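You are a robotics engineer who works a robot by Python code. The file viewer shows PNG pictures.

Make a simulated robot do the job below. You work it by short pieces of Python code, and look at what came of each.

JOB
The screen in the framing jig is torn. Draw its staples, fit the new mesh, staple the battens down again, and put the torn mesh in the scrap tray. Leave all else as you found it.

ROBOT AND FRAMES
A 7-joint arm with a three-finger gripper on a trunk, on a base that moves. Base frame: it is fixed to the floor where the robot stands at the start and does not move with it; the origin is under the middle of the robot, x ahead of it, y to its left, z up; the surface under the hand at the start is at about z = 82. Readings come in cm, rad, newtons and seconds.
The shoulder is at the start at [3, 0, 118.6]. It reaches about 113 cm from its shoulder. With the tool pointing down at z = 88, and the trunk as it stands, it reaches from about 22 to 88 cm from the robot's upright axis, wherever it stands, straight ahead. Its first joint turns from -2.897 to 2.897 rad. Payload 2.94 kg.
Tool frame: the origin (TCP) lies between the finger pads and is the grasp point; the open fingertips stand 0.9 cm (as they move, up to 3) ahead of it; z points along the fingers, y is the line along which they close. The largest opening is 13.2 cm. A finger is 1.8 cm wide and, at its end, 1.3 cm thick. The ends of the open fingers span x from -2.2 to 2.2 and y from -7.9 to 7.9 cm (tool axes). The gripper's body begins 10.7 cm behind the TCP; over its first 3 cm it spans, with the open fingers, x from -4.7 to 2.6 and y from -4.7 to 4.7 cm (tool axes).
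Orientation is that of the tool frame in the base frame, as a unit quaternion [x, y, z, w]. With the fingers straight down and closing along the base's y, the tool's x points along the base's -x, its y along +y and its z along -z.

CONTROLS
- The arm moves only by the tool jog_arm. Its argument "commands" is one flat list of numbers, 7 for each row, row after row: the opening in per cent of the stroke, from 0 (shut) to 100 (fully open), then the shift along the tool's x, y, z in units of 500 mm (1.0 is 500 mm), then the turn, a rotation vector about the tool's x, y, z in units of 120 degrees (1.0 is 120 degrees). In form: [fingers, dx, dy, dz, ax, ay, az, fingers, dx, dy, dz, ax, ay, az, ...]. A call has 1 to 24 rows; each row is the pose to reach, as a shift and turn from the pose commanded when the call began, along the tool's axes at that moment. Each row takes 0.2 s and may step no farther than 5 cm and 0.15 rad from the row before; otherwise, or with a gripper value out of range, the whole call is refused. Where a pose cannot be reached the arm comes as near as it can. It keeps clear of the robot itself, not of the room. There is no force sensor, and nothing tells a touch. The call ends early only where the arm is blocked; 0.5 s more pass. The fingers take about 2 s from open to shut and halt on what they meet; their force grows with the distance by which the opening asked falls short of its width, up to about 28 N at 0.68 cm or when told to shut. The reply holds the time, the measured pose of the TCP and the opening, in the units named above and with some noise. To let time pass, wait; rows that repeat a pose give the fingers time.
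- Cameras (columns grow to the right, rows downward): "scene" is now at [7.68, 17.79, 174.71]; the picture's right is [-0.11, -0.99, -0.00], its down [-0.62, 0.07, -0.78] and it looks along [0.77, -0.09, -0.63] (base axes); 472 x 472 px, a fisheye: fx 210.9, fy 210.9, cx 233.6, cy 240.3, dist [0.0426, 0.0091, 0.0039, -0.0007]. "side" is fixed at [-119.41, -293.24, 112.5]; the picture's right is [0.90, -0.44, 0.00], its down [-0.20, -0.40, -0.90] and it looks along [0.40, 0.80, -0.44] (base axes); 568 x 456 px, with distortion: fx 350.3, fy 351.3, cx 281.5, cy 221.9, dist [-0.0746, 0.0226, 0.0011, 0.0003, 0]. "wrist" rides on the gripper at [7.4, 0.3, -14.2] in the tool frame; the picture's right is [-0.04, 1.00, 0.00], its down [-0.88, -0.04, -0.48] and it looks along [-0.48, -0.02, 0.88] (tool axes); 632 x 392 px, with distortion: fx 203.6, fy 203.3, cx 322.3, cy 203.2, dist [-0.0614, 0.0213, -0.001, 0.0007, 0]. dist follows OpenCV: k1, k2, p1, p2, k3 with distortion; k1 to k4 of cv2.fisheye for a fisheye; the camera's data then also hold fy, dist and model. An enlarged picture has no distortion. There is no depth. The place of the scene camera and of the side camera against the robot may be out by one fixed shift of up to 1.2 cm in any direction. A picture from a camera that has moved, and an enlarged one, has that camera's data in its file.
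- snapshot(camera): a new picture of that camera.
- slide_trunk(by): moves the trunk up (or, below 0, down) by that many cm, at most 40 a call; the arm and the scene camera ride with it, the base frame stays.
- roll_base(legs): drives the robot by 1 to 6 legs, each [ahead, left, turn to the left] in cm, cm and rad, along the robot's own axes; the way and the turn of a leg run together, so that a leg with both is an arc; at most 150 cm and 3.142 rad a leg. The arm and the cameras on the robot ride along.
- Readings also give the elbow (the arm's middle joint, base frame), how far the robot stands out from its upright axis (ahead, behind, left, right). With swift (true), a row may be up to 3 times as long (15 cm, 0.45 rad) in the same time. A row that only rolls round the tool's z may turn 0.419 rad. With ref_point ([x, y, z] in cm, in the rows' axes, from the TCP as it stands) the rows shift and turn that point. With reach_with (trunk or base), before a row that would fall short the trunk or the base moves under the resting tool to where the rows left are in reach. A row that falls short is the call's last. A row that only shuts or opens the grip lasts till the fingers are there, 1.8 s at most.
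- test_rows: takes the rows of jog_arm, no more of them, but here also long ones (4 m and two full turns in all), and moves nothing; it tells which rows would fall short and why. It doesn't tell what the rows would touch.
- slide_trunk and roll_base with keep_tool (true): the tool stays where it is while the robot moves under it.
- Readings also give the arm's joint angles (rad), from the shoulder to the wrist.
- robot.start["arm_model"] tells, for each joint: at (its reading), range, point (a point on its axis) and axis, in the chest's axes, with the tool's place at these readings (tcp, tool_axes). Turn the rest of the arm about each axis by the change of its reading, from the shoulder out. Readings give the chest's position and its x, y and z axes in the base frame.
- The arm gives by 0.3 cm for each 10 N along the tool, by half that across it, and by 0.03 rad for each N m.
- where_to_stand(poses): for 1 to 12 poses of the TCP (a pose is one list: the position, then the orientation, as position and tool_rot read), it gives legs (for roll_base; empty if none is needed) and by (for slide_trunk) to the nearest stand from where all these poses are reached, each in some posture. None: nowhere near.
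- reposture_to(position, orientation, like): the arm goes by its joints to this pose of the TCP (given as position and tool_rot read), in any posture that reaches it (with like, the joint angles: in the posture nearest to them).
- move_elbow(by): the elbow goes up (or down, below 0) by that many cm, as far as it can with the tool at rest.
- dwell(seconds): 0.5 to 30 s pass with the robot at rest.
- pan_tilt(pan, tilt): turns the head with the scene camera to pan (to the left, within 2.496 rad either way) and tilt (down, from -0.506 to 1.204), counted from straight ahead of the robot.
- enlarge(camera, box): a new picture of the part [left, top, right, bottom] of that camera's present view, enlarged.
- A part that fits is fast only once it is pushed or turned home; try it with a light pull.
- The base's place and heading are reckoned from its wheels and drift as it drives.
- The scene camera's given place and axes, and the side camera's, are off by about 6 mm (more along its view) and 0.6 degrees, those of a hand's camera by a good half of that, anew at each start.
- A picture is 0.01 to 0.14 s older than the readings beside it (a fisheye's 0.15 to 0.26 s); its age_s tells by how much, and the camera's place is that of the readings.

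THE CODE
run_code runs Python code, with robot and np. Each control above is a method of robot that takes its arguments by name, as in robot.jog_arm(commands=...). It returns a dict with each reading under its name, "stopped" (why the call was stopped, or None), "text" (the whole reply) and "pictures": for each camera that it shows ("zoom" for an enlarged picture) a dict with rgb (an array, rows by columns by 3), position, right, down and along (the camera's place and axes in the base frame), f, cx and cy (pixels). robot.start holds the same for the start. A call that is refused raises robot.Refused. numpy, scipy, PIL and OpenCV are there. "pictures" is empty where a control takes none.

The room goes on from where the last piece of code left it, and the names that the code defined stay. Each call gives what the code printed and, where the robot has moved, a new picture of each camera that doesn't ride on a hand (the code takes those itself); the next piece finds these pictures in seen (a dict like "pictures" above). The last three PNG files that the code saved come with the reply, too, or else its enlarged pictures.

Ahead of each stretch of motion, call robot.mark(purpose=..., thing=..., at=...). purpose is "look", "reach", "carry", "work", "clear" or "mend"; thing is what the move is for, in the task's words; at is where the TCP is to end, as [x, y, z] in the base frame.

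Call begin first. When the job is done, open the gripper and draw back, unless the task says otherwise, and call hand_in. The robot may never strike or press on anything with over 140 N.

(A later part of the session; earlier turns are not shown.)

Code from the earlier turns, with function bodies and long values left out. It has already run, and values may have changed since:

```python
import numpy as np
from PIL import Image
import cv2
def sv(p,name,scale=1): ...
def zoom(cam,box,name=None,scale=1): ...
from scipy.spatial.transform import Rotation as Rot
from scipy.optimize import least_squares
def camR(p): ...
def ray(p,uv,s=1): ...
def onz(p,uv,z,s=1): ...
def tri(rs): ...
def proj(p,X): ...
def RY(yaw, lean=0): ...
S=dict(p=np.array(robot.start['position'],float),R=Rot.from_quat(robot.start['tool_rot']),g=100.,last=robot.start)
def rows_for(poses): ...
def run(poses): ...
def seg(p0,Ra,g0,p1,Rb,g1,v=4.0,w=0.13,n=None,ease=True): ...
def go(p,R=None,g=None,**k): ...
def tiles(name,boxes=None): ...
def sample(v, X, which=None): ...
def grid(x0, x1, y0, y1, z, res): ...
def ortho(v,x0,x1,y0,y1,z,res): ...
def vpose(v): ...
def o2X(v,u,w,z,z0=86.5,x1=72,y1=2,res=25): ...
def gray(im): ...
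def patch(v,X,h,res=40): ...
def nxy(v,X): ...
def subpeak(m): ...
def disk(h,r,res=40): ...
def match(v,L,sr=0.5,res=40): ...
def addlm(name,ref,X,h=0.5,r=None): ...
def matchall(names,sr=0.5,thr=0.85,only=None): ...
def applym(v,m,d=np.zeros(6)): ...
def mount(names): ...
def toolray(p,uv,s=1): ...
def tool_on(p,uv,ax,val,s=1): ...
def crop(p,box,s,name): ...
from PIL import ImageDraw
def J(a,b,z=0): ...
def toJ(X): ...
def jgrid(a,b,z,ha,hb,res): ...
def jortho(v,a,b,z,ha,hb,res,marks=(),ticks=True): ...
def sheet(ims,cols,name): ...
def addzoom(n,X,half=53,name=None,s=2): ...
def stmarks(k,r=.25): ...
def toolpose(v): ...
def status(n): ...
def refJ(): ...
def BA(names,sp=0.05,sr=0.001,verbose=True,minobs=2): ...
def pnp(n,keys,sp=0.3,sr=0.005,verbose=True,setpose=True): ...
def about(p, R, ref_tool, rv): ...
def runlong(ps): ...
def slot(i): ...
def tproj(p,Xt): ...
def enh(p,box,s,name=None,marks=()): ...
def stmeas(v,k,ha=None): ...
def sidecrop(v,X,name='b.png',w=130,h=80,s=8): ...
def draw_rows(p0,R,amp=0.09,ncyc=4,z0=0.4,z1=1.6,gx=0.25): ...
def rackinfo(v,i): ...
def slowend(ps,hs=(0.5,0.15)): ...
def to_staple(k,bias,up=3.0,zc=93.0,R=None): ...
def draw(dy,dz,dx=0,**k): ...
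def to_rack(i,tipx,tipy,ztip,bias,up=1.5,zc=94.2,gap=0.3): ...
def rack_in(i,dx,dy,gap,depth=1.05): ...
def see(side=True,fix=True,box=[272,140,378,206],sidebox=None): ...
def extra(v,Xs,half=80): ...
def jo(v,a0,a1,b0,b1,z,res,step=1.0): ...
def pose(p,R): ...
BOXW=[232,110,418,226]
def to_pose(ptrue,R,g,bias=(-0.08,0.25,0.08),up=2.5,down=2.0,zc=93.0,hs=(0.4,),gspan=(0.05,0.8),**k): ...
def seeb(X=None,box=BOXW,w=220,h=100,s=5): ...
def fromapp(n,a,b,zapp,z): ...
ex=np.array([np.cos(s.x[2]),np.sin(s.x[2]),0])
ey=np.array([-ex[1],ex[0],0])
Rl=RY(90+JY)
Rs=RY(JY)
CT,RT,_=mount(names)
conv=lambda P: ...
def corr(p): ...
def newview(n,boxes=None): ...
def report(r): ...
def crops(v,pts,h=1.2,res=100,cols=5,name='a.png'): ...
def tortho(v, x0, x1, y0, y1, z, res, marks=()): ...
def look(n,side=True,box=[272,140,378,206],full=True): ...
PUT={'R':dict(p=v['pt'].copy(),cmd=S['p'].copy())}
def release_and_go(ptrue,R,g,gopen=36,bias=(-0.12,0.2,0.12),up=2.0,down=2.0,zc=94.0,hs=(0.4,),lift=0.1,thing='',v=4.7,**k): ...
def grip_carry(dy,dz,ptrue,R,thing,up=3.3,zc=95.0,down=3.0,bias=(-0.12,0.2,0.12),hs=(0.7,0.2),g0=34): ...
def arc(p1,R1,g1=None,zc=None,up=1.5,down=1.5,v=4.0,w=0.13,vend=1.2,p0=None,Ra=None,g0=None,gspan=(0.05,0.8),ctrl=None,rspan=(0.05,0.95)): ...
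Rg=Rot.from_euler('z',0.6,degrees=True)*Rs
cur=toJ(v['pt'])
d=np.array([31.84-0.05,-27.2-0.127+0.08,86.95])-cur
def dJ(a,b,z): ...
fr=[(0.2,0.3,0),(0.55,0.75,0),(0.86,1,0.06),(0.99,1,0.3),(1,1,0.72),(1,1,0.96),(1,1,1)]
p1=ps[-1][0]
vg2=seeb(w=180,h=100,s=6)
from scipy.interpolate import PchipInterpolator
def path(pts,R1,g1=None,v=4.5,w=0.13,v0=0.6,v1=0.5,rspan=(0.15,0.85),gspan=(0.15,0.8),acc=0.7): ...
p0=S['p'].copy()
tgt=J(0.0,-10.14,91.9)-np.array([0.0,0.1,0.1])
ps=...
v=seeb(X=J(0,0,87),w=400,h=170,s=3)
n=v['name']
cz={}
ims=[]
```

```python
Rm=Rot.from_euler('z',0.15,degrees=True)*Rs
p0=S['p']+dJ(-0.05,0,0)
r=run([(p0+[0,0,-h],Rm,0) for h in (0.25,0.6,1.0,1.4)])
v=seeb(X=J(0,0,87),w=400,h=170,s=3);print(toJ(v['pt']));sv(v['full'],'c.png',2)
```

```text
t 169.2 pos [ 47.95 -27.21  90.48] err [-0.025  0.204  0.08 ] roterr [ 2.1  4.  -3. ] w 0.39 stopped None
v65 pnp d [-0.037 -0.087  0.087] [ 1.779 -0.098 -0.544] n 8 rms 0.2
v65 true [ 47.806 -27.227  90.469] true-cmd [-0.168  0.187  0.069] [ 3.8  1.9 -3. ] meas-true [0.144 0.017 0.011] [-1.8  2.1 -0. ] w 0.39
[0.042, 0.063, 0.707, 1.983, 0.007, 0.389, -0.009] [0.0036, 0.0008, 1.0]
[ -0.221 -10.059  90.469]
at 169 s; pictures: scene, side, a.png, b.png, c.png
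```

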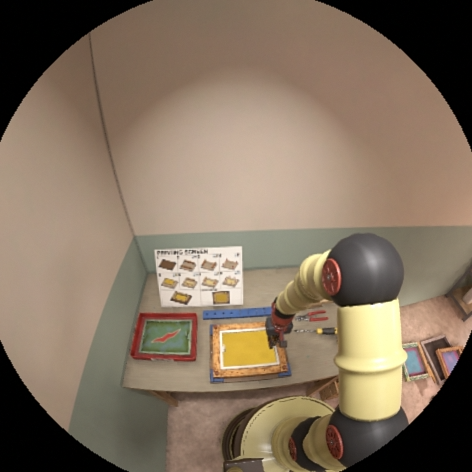

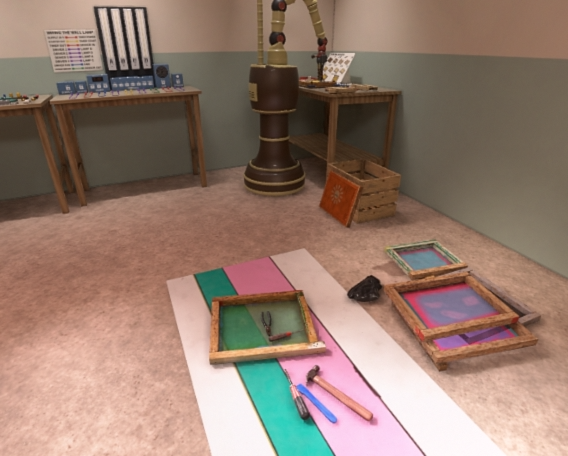

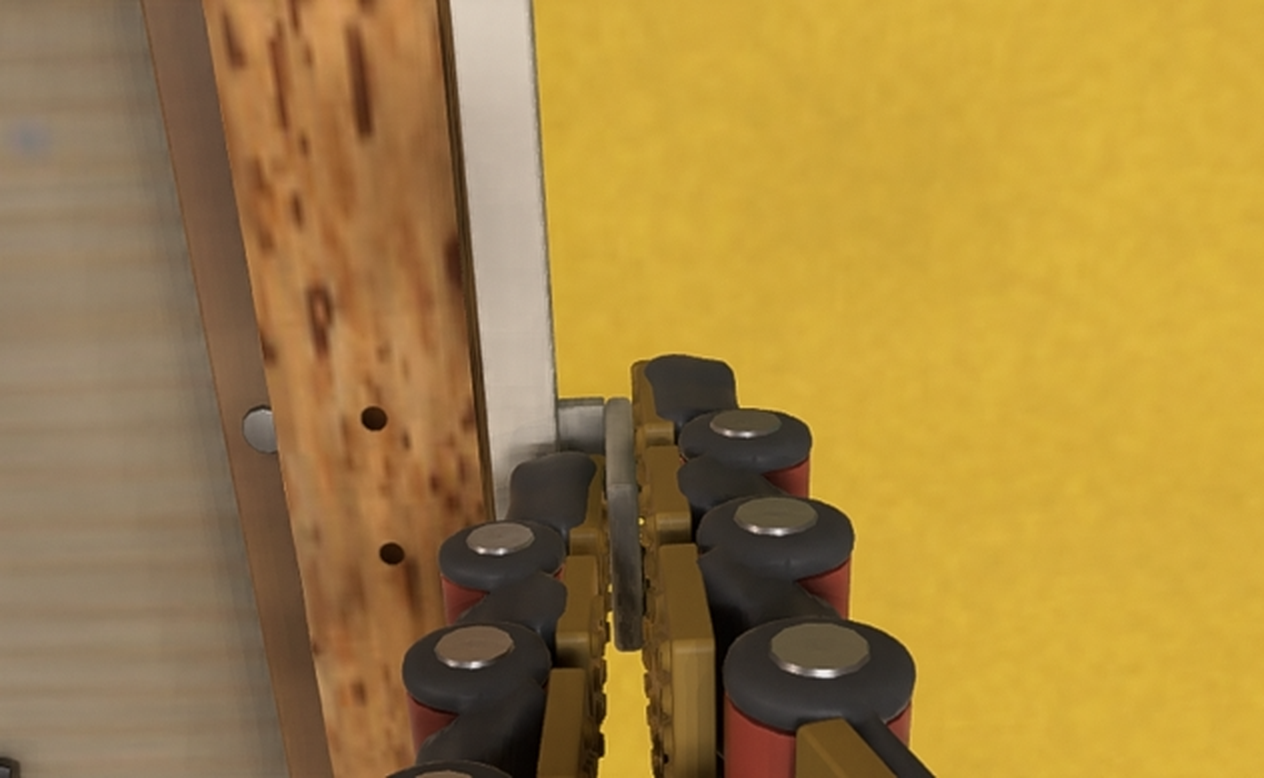

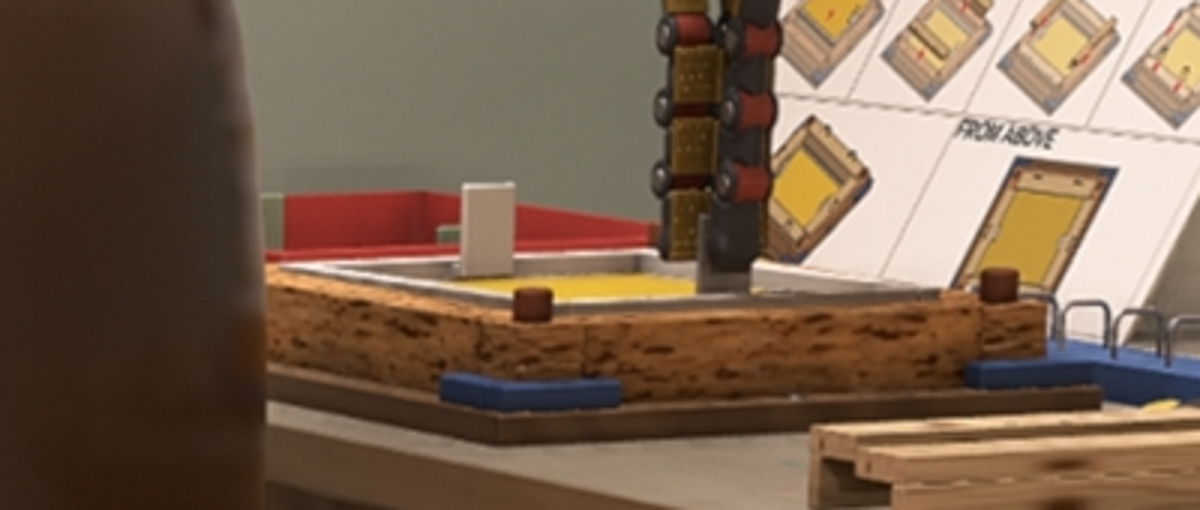

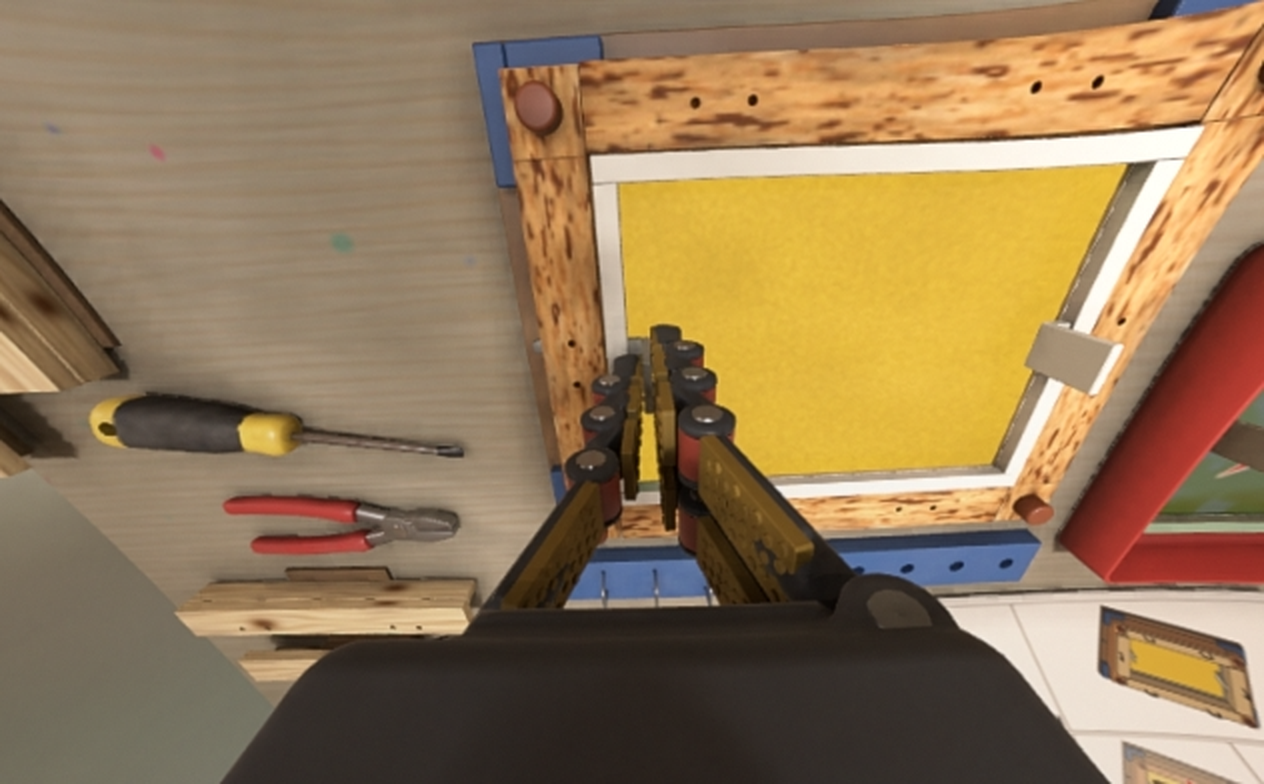

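```python
p0=S['p']+dJ(0.08,0,0)
r=run([(p0+[0,0,-h],Rm,0) for h in (0.5,1.3,2.0,2.4,2.6)])
v=seeb(X=J(0,0,87),w=400,h=170,s=3);print(toJ(v['pt']));sv(v['full'],'c.png',2)
```

```text
t 170.4 pos [ 48.11 -27.2   88.07] err [0.055 0.217 0.27 ] roterr [ 6.1  3.9 -3. ] w 0.39 stopped None
v66 pnp d [-0.041 -0.002  0.064] [ 2.017  0.522 -0.19 ] n 8 rms 0.37
v66 true [ 48.012 -27.186  88.09 ] true-cmd [-0.042  0.232  0.29 ] [ 6.   2.7 -2.3] meas-true [ 0.098 -0.014 -0.02 ] [ 0.1  1.2 -0.7] w 0.39
[0.045, 0.11, 0.733, 1.955, 0.019, 0.342, -0.023] [0.0033, 0.0009, 1.0]
[ -0.017 -10.01   88.09 ]
at 170 s; pictures: scene, side, a.png, b.png, c.png
```

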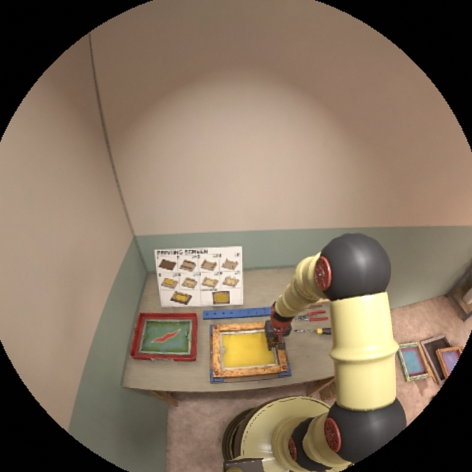

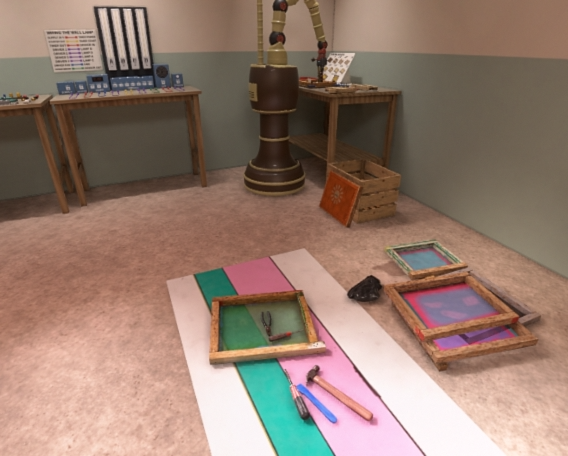

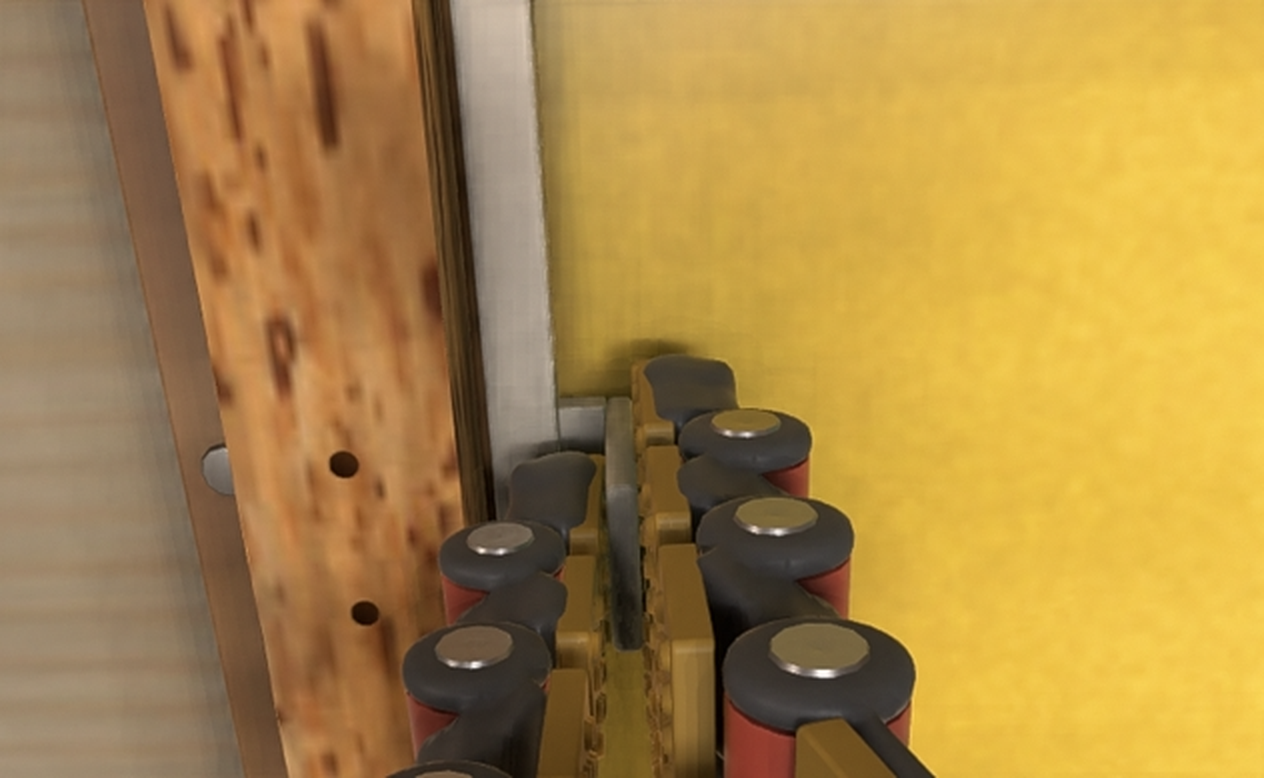

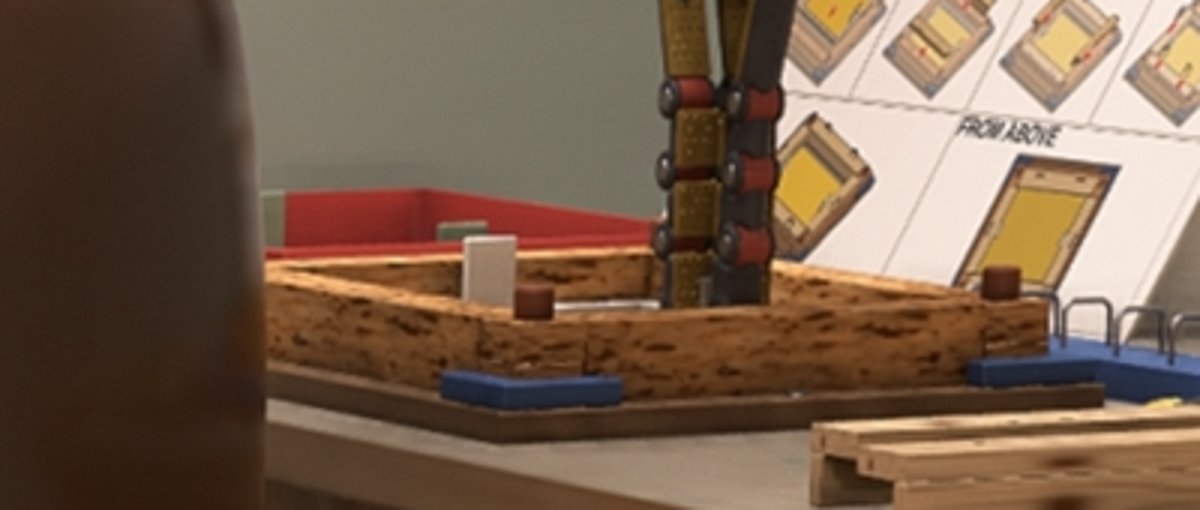

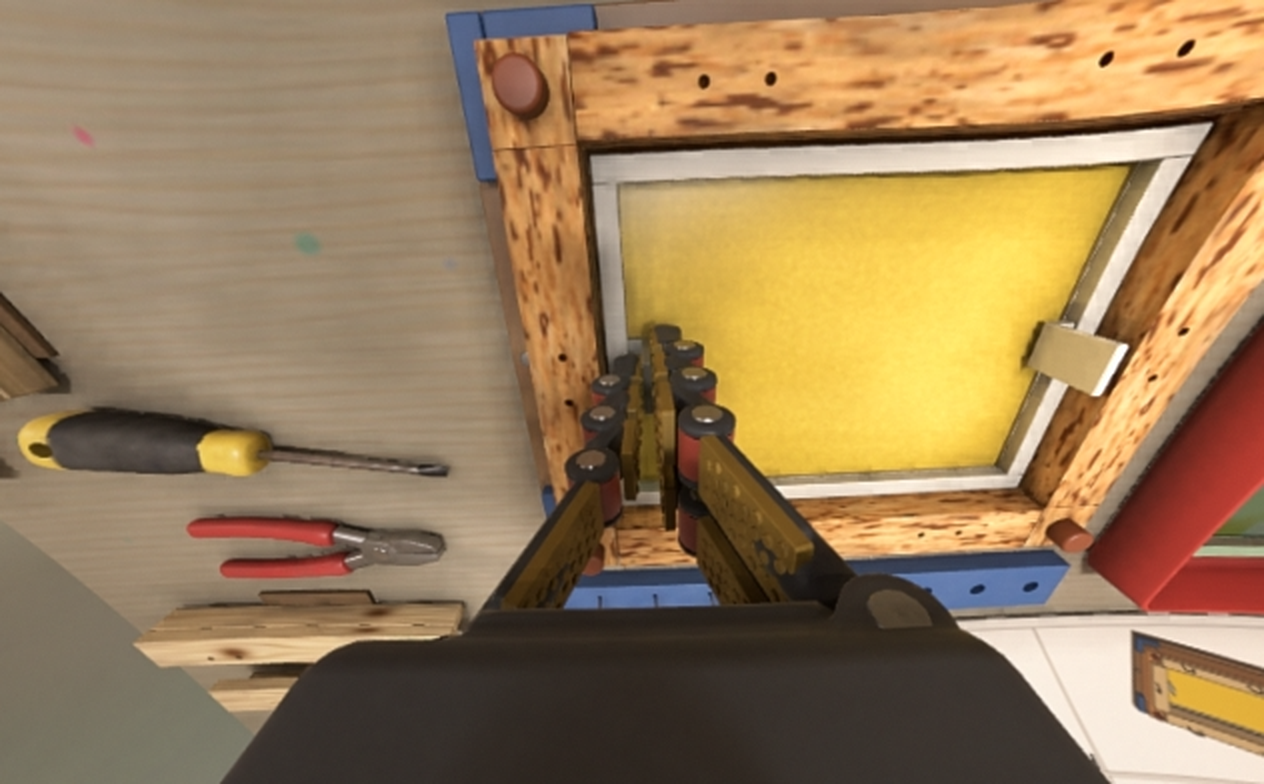

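```python
robot.mark(purpose='clear',thing='new mesh',at=[float(x) for x in S['p']+[0,0,3]])
p0=S['p']+dJ(0,0.03,0.1)
run([(p0,Rm,0),(p0,Rm,8)])
robot.mark(purpose='reach',thing='near long batten',at=[float(x) for x in PUT['N']['p']])
r=to_pose(PUT['N']['p']+[0,0,1.3],Rs,36,bias=(-0.05,0.17,0.05),up=2.9,down=1.2,zc=93.0,hs=(0.4,),v=4.7,gspan=(0.15,0.8))
v=seeb();print(toJ(v['pt']));sv(v['full'],'c.png',2)
```

```text
t 171.5 pos [ 48.14 -27.15  88.02] err [0.084 0.237 0.12 ] roterr [ 0.1  4.  -3. ] w 1.09 stopped None
13
t 175.2 pos [ 40.96 -68.59  88.74] err [-0.108  0.099  0.041] roterr [-4.   0.1  3.6] w 4.79 stopped None
v67 pnp d [-0.037 -0.015  0.032] [ 0.637 -0.892  1.486] n 4 rms 0.5
v67 true [ 40.906 -68.55   88.741] true-cmd [-0.162  0.139  0.042] [-0.9 -1.3  5.4] meas-true [ 0.054 -0.04  -0.001] [-3.1  1.3 -1.8] w 4.79
[0.92, 0.365, 0.586, 1.649, -0.002, 0.534, -0.881] [0.0032, -0.0025, 1.0]
[ -5.565 -51.612  88.741]
at 175 s; pictures: scene, side, a.png, b.png, c.png
```

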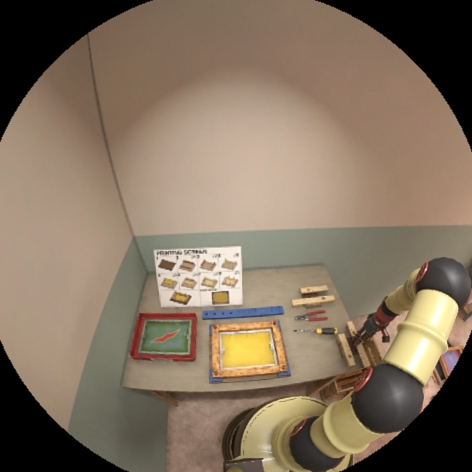

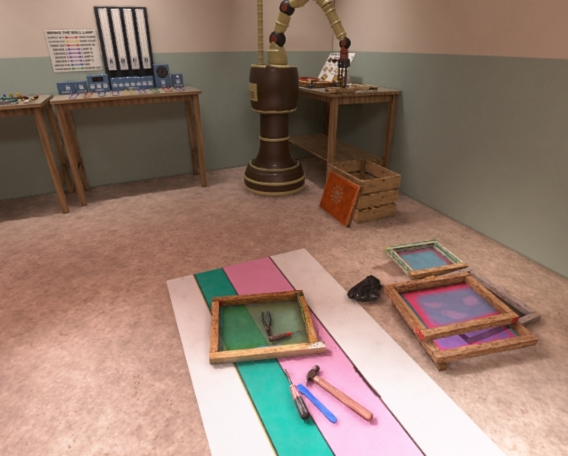

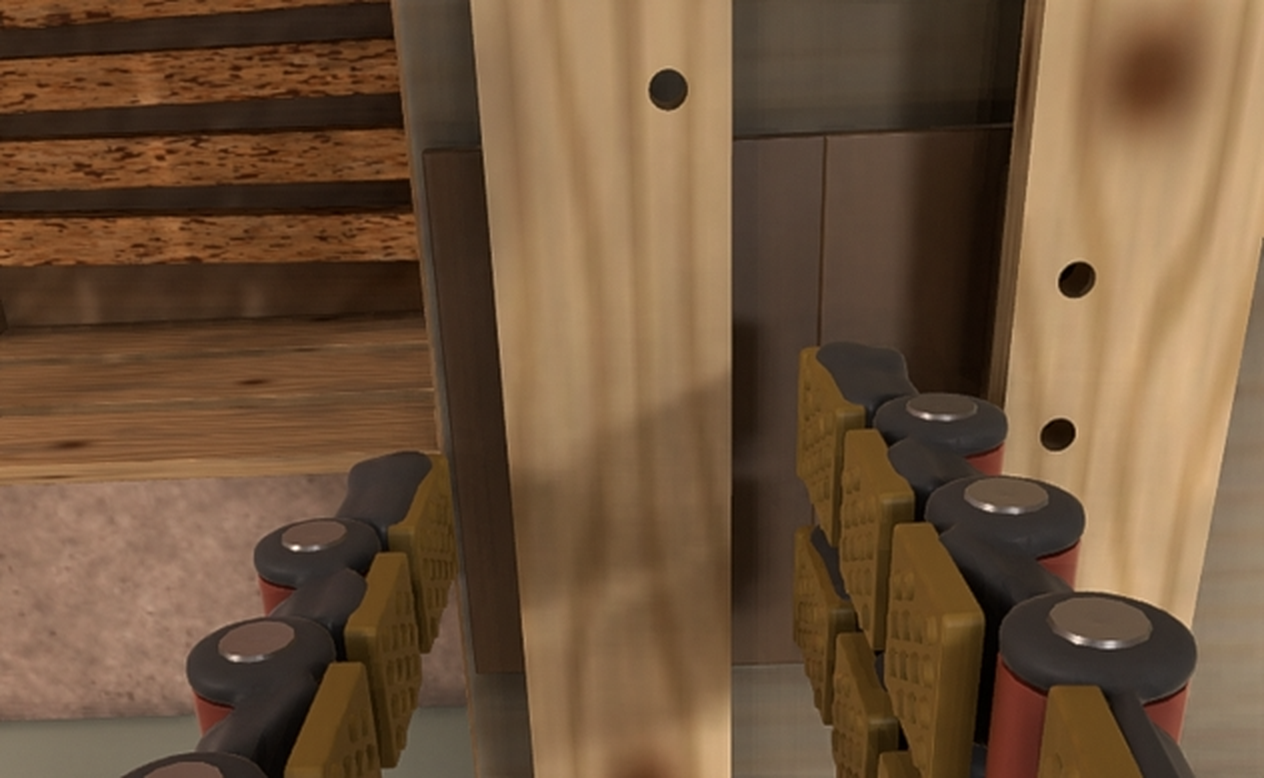

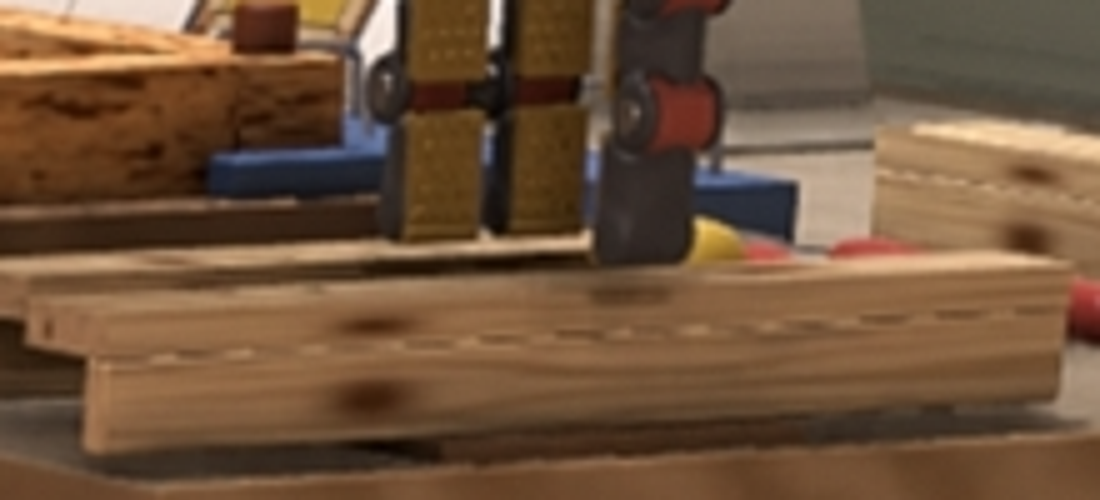

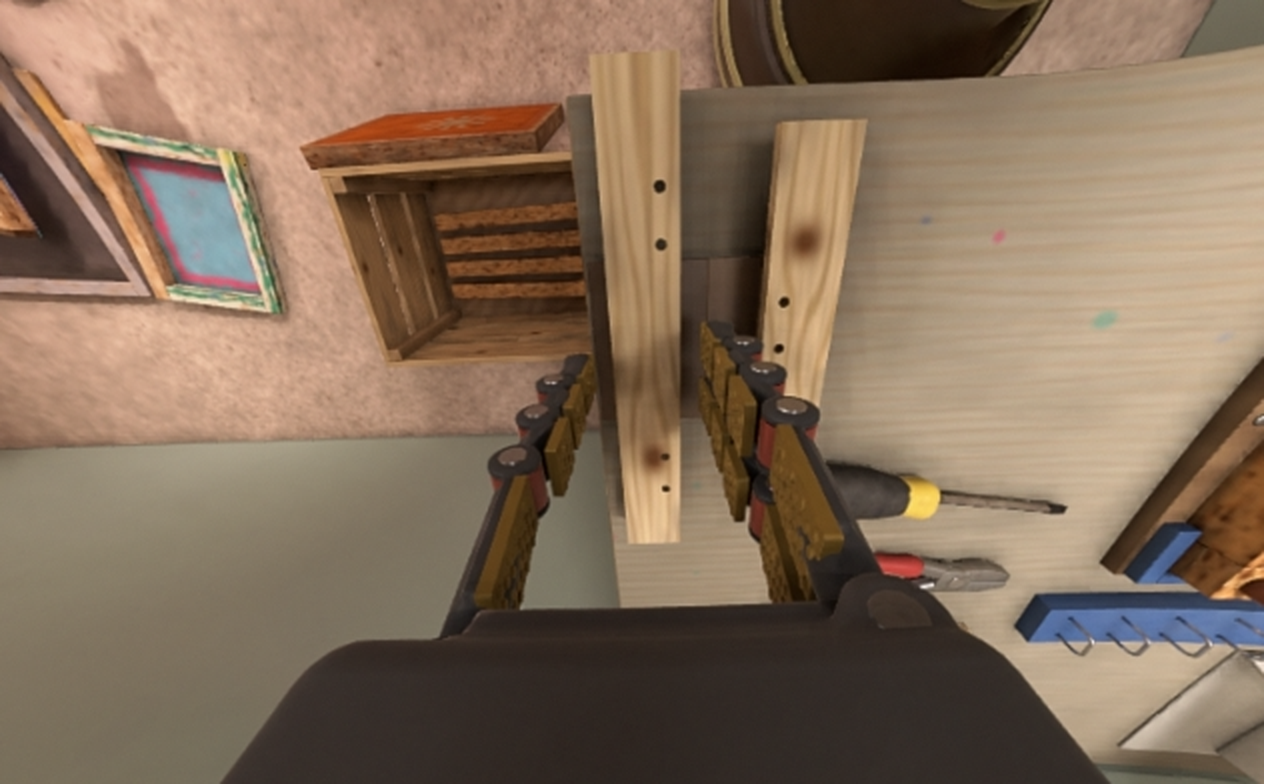

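```python
from scipy import ndimage as ndi
def blob(G,img,res,r):
    g=img.astype(float).mean(2) if img.ndim==3 else img
    g=img[...,0].astype(float)
    yy,xx=np.mgrid[:g.shape[0],:g.shape[1]]
    R=int(r*res*1.6)+1;ky,kx=np.mgrid[-R:R+1,-R:R+1];d=np.hypot(ky,kx)/res
    k=(d<r*0.95)/(d<r*0.95).sum()-((d>r*1.1)&(d<r*1.55))/((d>r*1.1)&(d<r*1.55)).sum()
    s=cv2.filter2D(g,-1,k.astype(np.float64),borderType=cv2.BORDER_REPLICATE);s[:R//2]=s[-R//2:]=0;s[:,:R//2]=s[:,-R//2:]=0
    w,u=np.unravel_index(np.argmin(s),s.shape)
    # refine with the rim: strongest dark-to-bright step along rays
    c=np.array([w,u],float);gs=ndi.gaussian_filter(g,1.0)
    for it in range(2):
        th=np.linspace(0,2*np.pi,48,endpoint=False);rr=np.linspace(0.6*r,1.45*r,60)*res
        P=c[:,None,None]+np.array([np.sin(th),np.cos(th)])[:,:,None]*rr[None,None]
        pr=ndi.map_coordinates(gs,P,order=1,mode='nearest');dg=np.gradient(pr,axis=1);i=dg.argmax(1)
        E=c[:,None]+np.array([np.sin(th),np.cos(th)])*rr[i];wt=np.clip(dg.max(1),0,None);wt=np.sqrt(wt/wt.max())
        f=lambda x:wt*(np.hypot(E[0]-x[0],E[1]-x[1])-x[2])
        x=least_squares(f,[c[0],c[1],r*res],loss='cauchy',f_scale=0.01*res).x;c=x[:2]
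    X=np.array([ndi.map_coordinates(G[...,i],c[:,None],order=1)[0] for i in range(3)])
    return X,2*x[2]/res,-s[w,u],c
def holeJ(v,a,b,z,r=0.18,h=0.7,res=100):
    G=jgrid(a,b,z,h,h,res);im=sample(v,G)[0];X,d,s,c=blob(G,im,res,r)
    I=Image.fromarray(im.astype(np.uint8));ImageDraw.Draw(I).ellipse([c[1]-d*res/2,c[0]-d*res/2,c[1]+d*res/2,c[0]+d*res/2],outline=(0,255,255))
    return toJ(X),d,s,I
def holeT(v,x,y,z,r=0.25,h=0.9,res=80):
    pt,Rt=toolpose(v);n=int(2*h*res)+1;T=np.zeros((n,n,3));T[...,0]=(x-h+np.arange(n)/res)[:,None];T[...,1]=(y+h-np.arange(n)/res)[None];T[...,2]=z
    im=sample(v,pt+T@Rt.as_matrix().T)[0];X,d,s,c=blob(T,im,res,r)
    I=Image.fromarray(im.astype(np.uint8));ImageDraw.Draw(I).ellipse([c[1]-d*res/2,c[0]-d*res/2,c[1]+d*res/2,c[0]+d*res/2],outline=(0,255,255))
    return X,d,s,I
def zoomT(v,pts,half=53):
    pt,Rt=toolpose(v)
    for X in pts: addzoom(v['name'],pt+Rt.apply(X),half=half)
zt=v['pt'][2]-84.85
zoomT(v,[(6.5,0.9,zt),(-6.5,0.9,zt)])
ims=[]
for x in (7.6,5.4,-5.4,-7.6):
    X,d,s,I=holeT(v,x,0.9,zt);print(X,round(d,3),round(s));ims.append(I)
sheet(ims,4,'a.png')
z1=zoom('scene',[200,310,300,395],'b.png',2)
```

```text
[7.527 0.917 3.891] 0.493 131
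[5.313 0.913 3.891] 0.495 126
[-5.554  0.892  3.891] 0.491 94
[-7.766  0.889  3.891] 0.49 153
at 175 s; pictures: a.png, b.png
```

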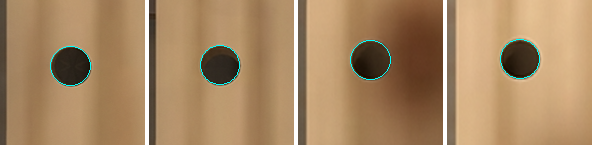

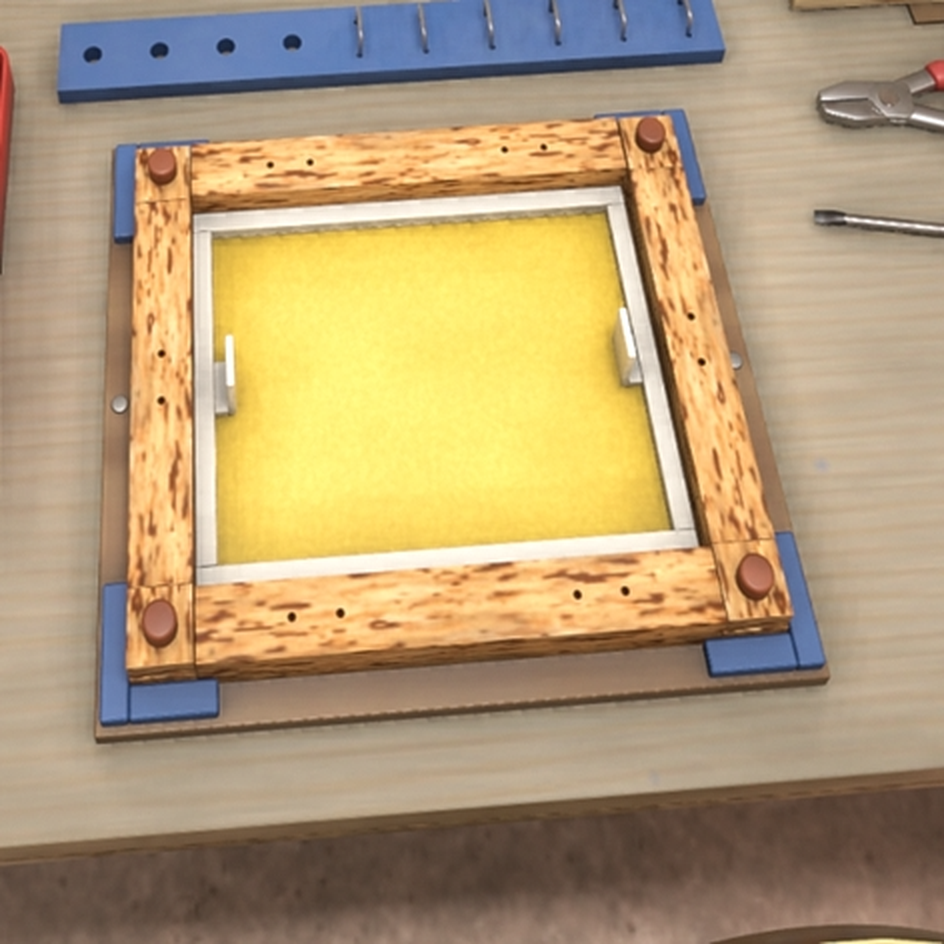

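```python
def pick_carry(dx,dy,dz,ptrue,R,thing,up=3.0,zc=95.0,down=1.5,bias=(0.1,0.2,0.1),hs=(0.4,),Rg=None,**k):
    Rg=S['R'] if Rg is None else Rg
    p0=S['p']+S['R'].apply([dx,dy,0])
    r=run([(p0+[0,0,dz*0.45],Rg,36),(p0+[0,0,dz*0.9],Rg,36),(p0+[0,0,dz],Rg,35),(p0+[0,0,dz],Rg,0),(p0+[0,0,dz],Rg,0)])
    vg=see(box=BOXW,side=False)
    assert 3.0<r['gripper_width']<3.4 and not r['stopped']
    robot.mark(purpose='carry',thing=thing,at=[float(x) for x in ptrue-[0,0,2.4]])
    to_pose(ptrue,R,0,bias=bias,up=up,zc=zc,down=down,hs=hs,v=4.5,vend=0.9,**k)
    return vg
vg=pick_carry(0,0,-1.12,J(-9.38,-0.095,91.9),Rl,'near long batten',bias=(0.08,0.12,0.08))
v=seeb(X=J(-5,0,87),w=400,h=170,s=3);print(toJ(v['pt']));sv(v['full'],'c.png',2)
```

```text
t 177.3 pos [ 41.08 -68.59  87.73] err [0.012 0.099 0.151] roterr [4.1 3.9 3.6] w 3.2 stopped None
v68 pnp d [ 0.027 -0.019  0.035] [ 0.731 -1.271  1.488] n 4 rms 0.48
v68 true [ 40.975 -68.482  87.702] true-cmd [-0.093  0.207  0.123] [4.5 2.6 6.2] meas-true [ 0.105 -0.108  0.028] [-0.4  1.3 -2.6] w 3.2
[0.918, 0.384, 0.592, 1.639, -0.003, 0.527, -0.88] [0.0033, -0.0027, 1.0]
19
t 182.1 pos [ 38.95 -16.97  92.02] err [0.002 0.076 0.2  ] roterr [-4.2  1.5 -3.5] w 3.2 stopped None
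v69 pnp d [-0.001  0.035  0.107] [ 0.442 -0.707  0.617] n 4 rms 0.18
v69 true [ 39.079 -16.817  92.03 ] true-cmd [0.13  0.229 0.21 ] [-3.5  0.7 -3.8] meas-true [-0.129 -0.153 -0.01 ] [-0.8  0.8  0.3] w 3.2
[-0.279, -0.091, 0.723, 2.183, -0.01, 0.325, -1.237] [0.0029, 0.0015, 1.0]
[-9.334  0.016 92.03 ]
at 182 s; pictures: scene, side, a.png, b.png, c.png
```

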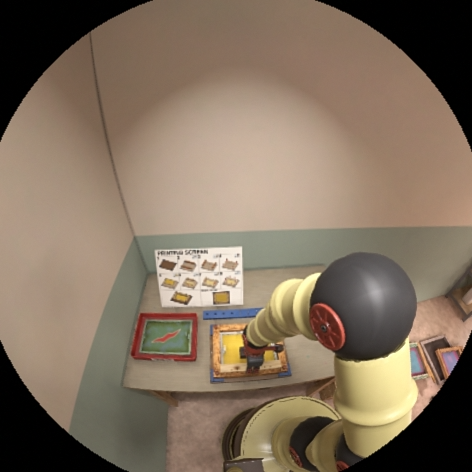

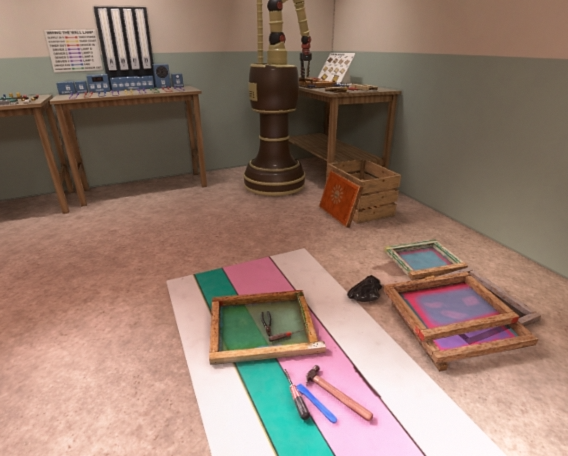

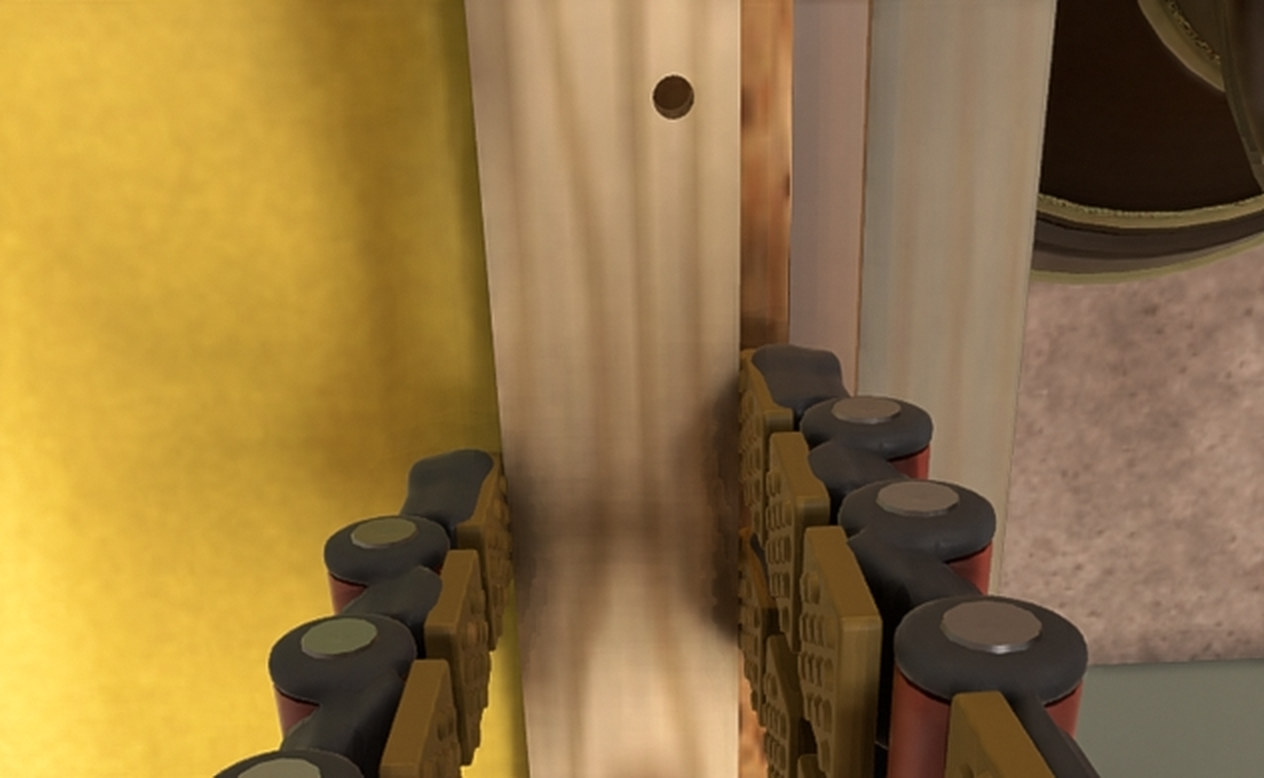

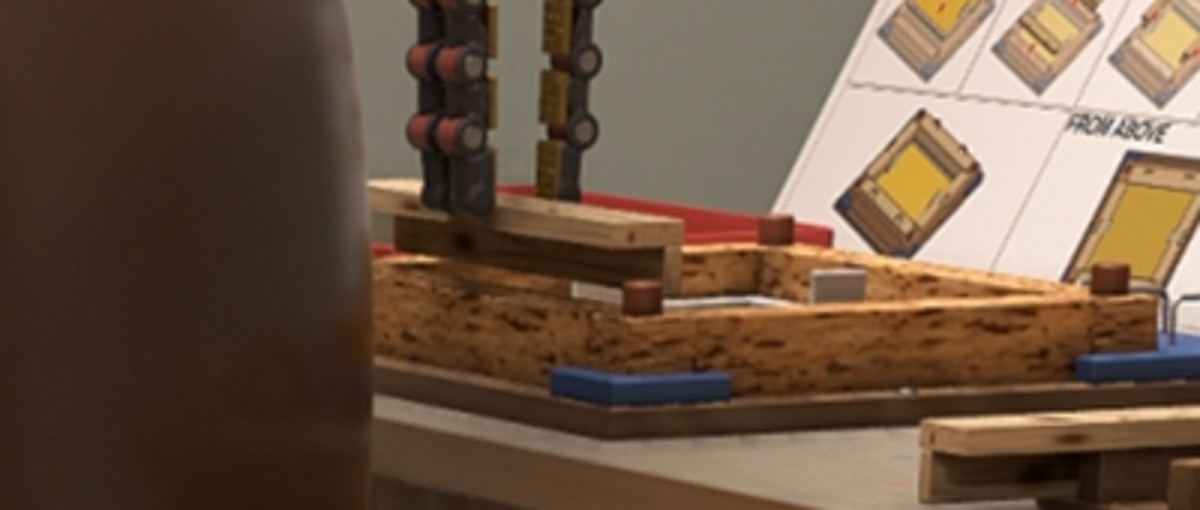

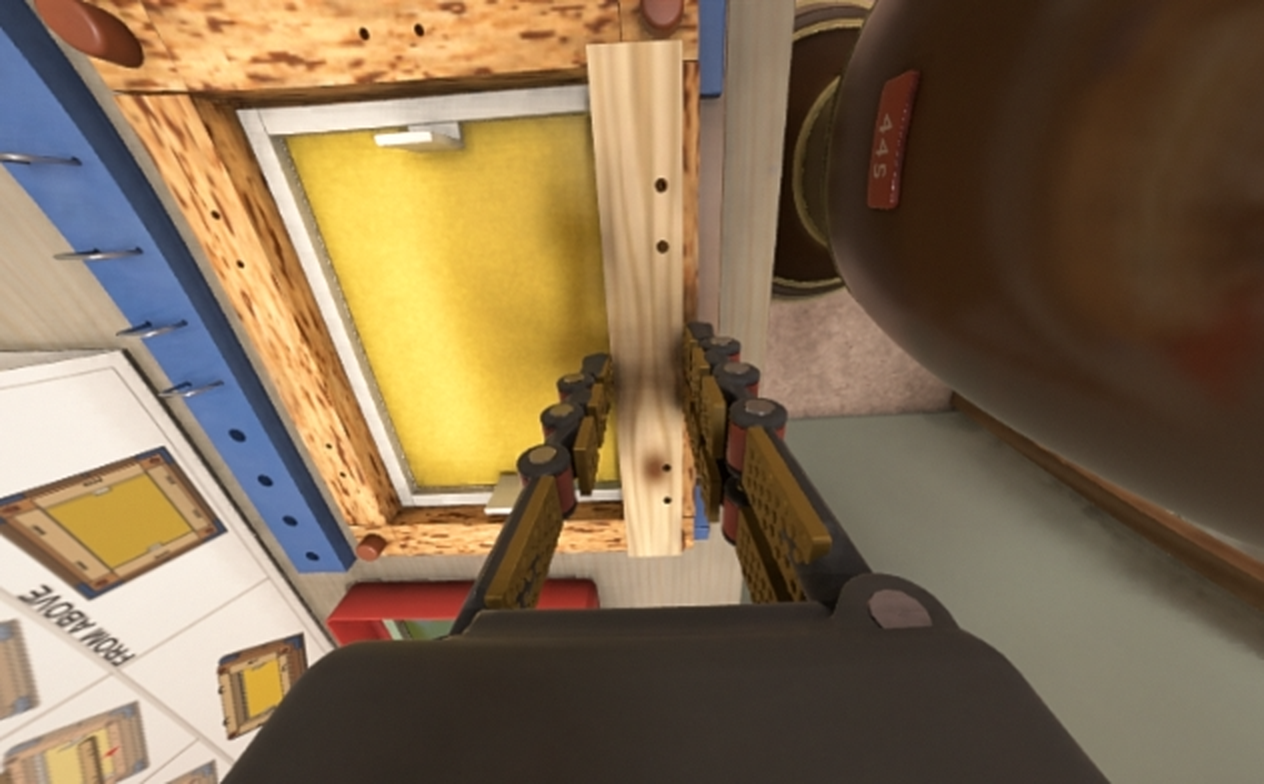

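```python
FH={'NR1':(-10.5,-7.6),'NR2':(-10.5,-5.4),'NL1':(-10.5,5.4),'NL2':(-10.5,7.6),'FR1':(10.5,-7.6),'FR2':(10.5,-5.4),'FL1':(10.5,5.4),'FL2':(10.5,7.6),'R1':(-1.1,-13.5),'R2':(1.1,-13.5),'L1':(-1.1,13.5),'L2':(1.1,13.5)}
def frameholes(v,keys,z=86.06,r=0.18,zoomit=True):
    done=set();out={};ims=[]
    for k in keys:
        g=k[:-1]
        if zoomit and g not in done:
            done.add(g);c=(np.array(FH[g+'1'])+FH[g+'2'])/2;addzoom(v['name'],J(*c,z),half=53)
    for k in keys:
        X,d,s,I=holeJ(v,*FH[k],z,r=r);out[k]=X[:2];ims.append(I);print(k,np.round(X[:2],3),'off',np.round(X[:2]-FH[k],3),round(d,2),round(s))
    return out,ims
def heldlong(v,y0=0.9,zt=2.7):
    zoomT(v,[(6.5,y0,zt),(-6.5,y0,zt)]);H=[];ims=[]
    for x in (7.6,5.4,-5.4,-7.6):
        X,d,s,I=holeT(v,x,y0,zt);H.append(X);ims.append(I)
    H=np.array(H);k=13.0/(H[:2,0].mean()-H[2:,0].mean());H=CT+(H-CT)*k
    print('held holes (tool)',np.round(H,3).tolist(),'pair pitch',H[0,0]-H[1,0],H[2,0]-H[3,0])
    W=np.array([toJ(v['pt']+v['Rt'].apply(h)) for h in H]);print('in J',np.round(W,3).tolist(),'centre',W.mean(0))
    return H,W,ims
fo,i1=frameholes(v,['R1','R2','FR1','FR2','FL1','FL2'])
H,W,i2=heldlong(v)
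sheet(i1+i2,5,'a.png')
addzoom(v['name'],J(-9.5,-12,87.5),half=53,name='b.png')
addzoom(v['name'],J(-9.5,12,87.5),half=53)
zb=W[:,2].mean()
sheet([jo(v,-12.5,-6.5,-14,-10,86.06,90,0.5),jo(v,-12.5,-6.5,-14,-10,zb,90,0.5),jo(v,-12.5,-6.5,10,14,86.06,90,0.5),jo(v,-12.5,-6.5,10,14,zb,90,0.5)],4,'c.png')
```

```text
R1 [ -1.158 -13.494] off [-0.058  0.006] 0.37 165
R2 [  1.031 -13.494] off [-0.069  0.006] 0.37 173
FR1 [10.434 -7.56 ] off [-0.066  0.04 ] 0.37 182
FR2 [10.43  -5.377] off [-0.07   0.023] 0.37 183
FL1 [10.409  5.381] off [-0.091 -0.019] 0.37 183
FL2 [10.405  7.572] off [-0.095 -0.028] 0.37 179
held holes (tool) [[7.549, 0.941, 2.756], [5.356, 0.937, 2.756], [-5.445, 0.923, 2.756], [-7.65, 0.92, 2.756]] pair pitch 2.1931727524066034 2.2053311723750273
in J [[-10.305, -7.539, 89.301], [-10.293, -5.346, 89.293], [-10.238, 5.455, 89.256], [-10.226, 7.66, 89.248]] centre [-10.266   0.058  89.275]
at 182 s; pictures: a.png, b.png, c.png
```

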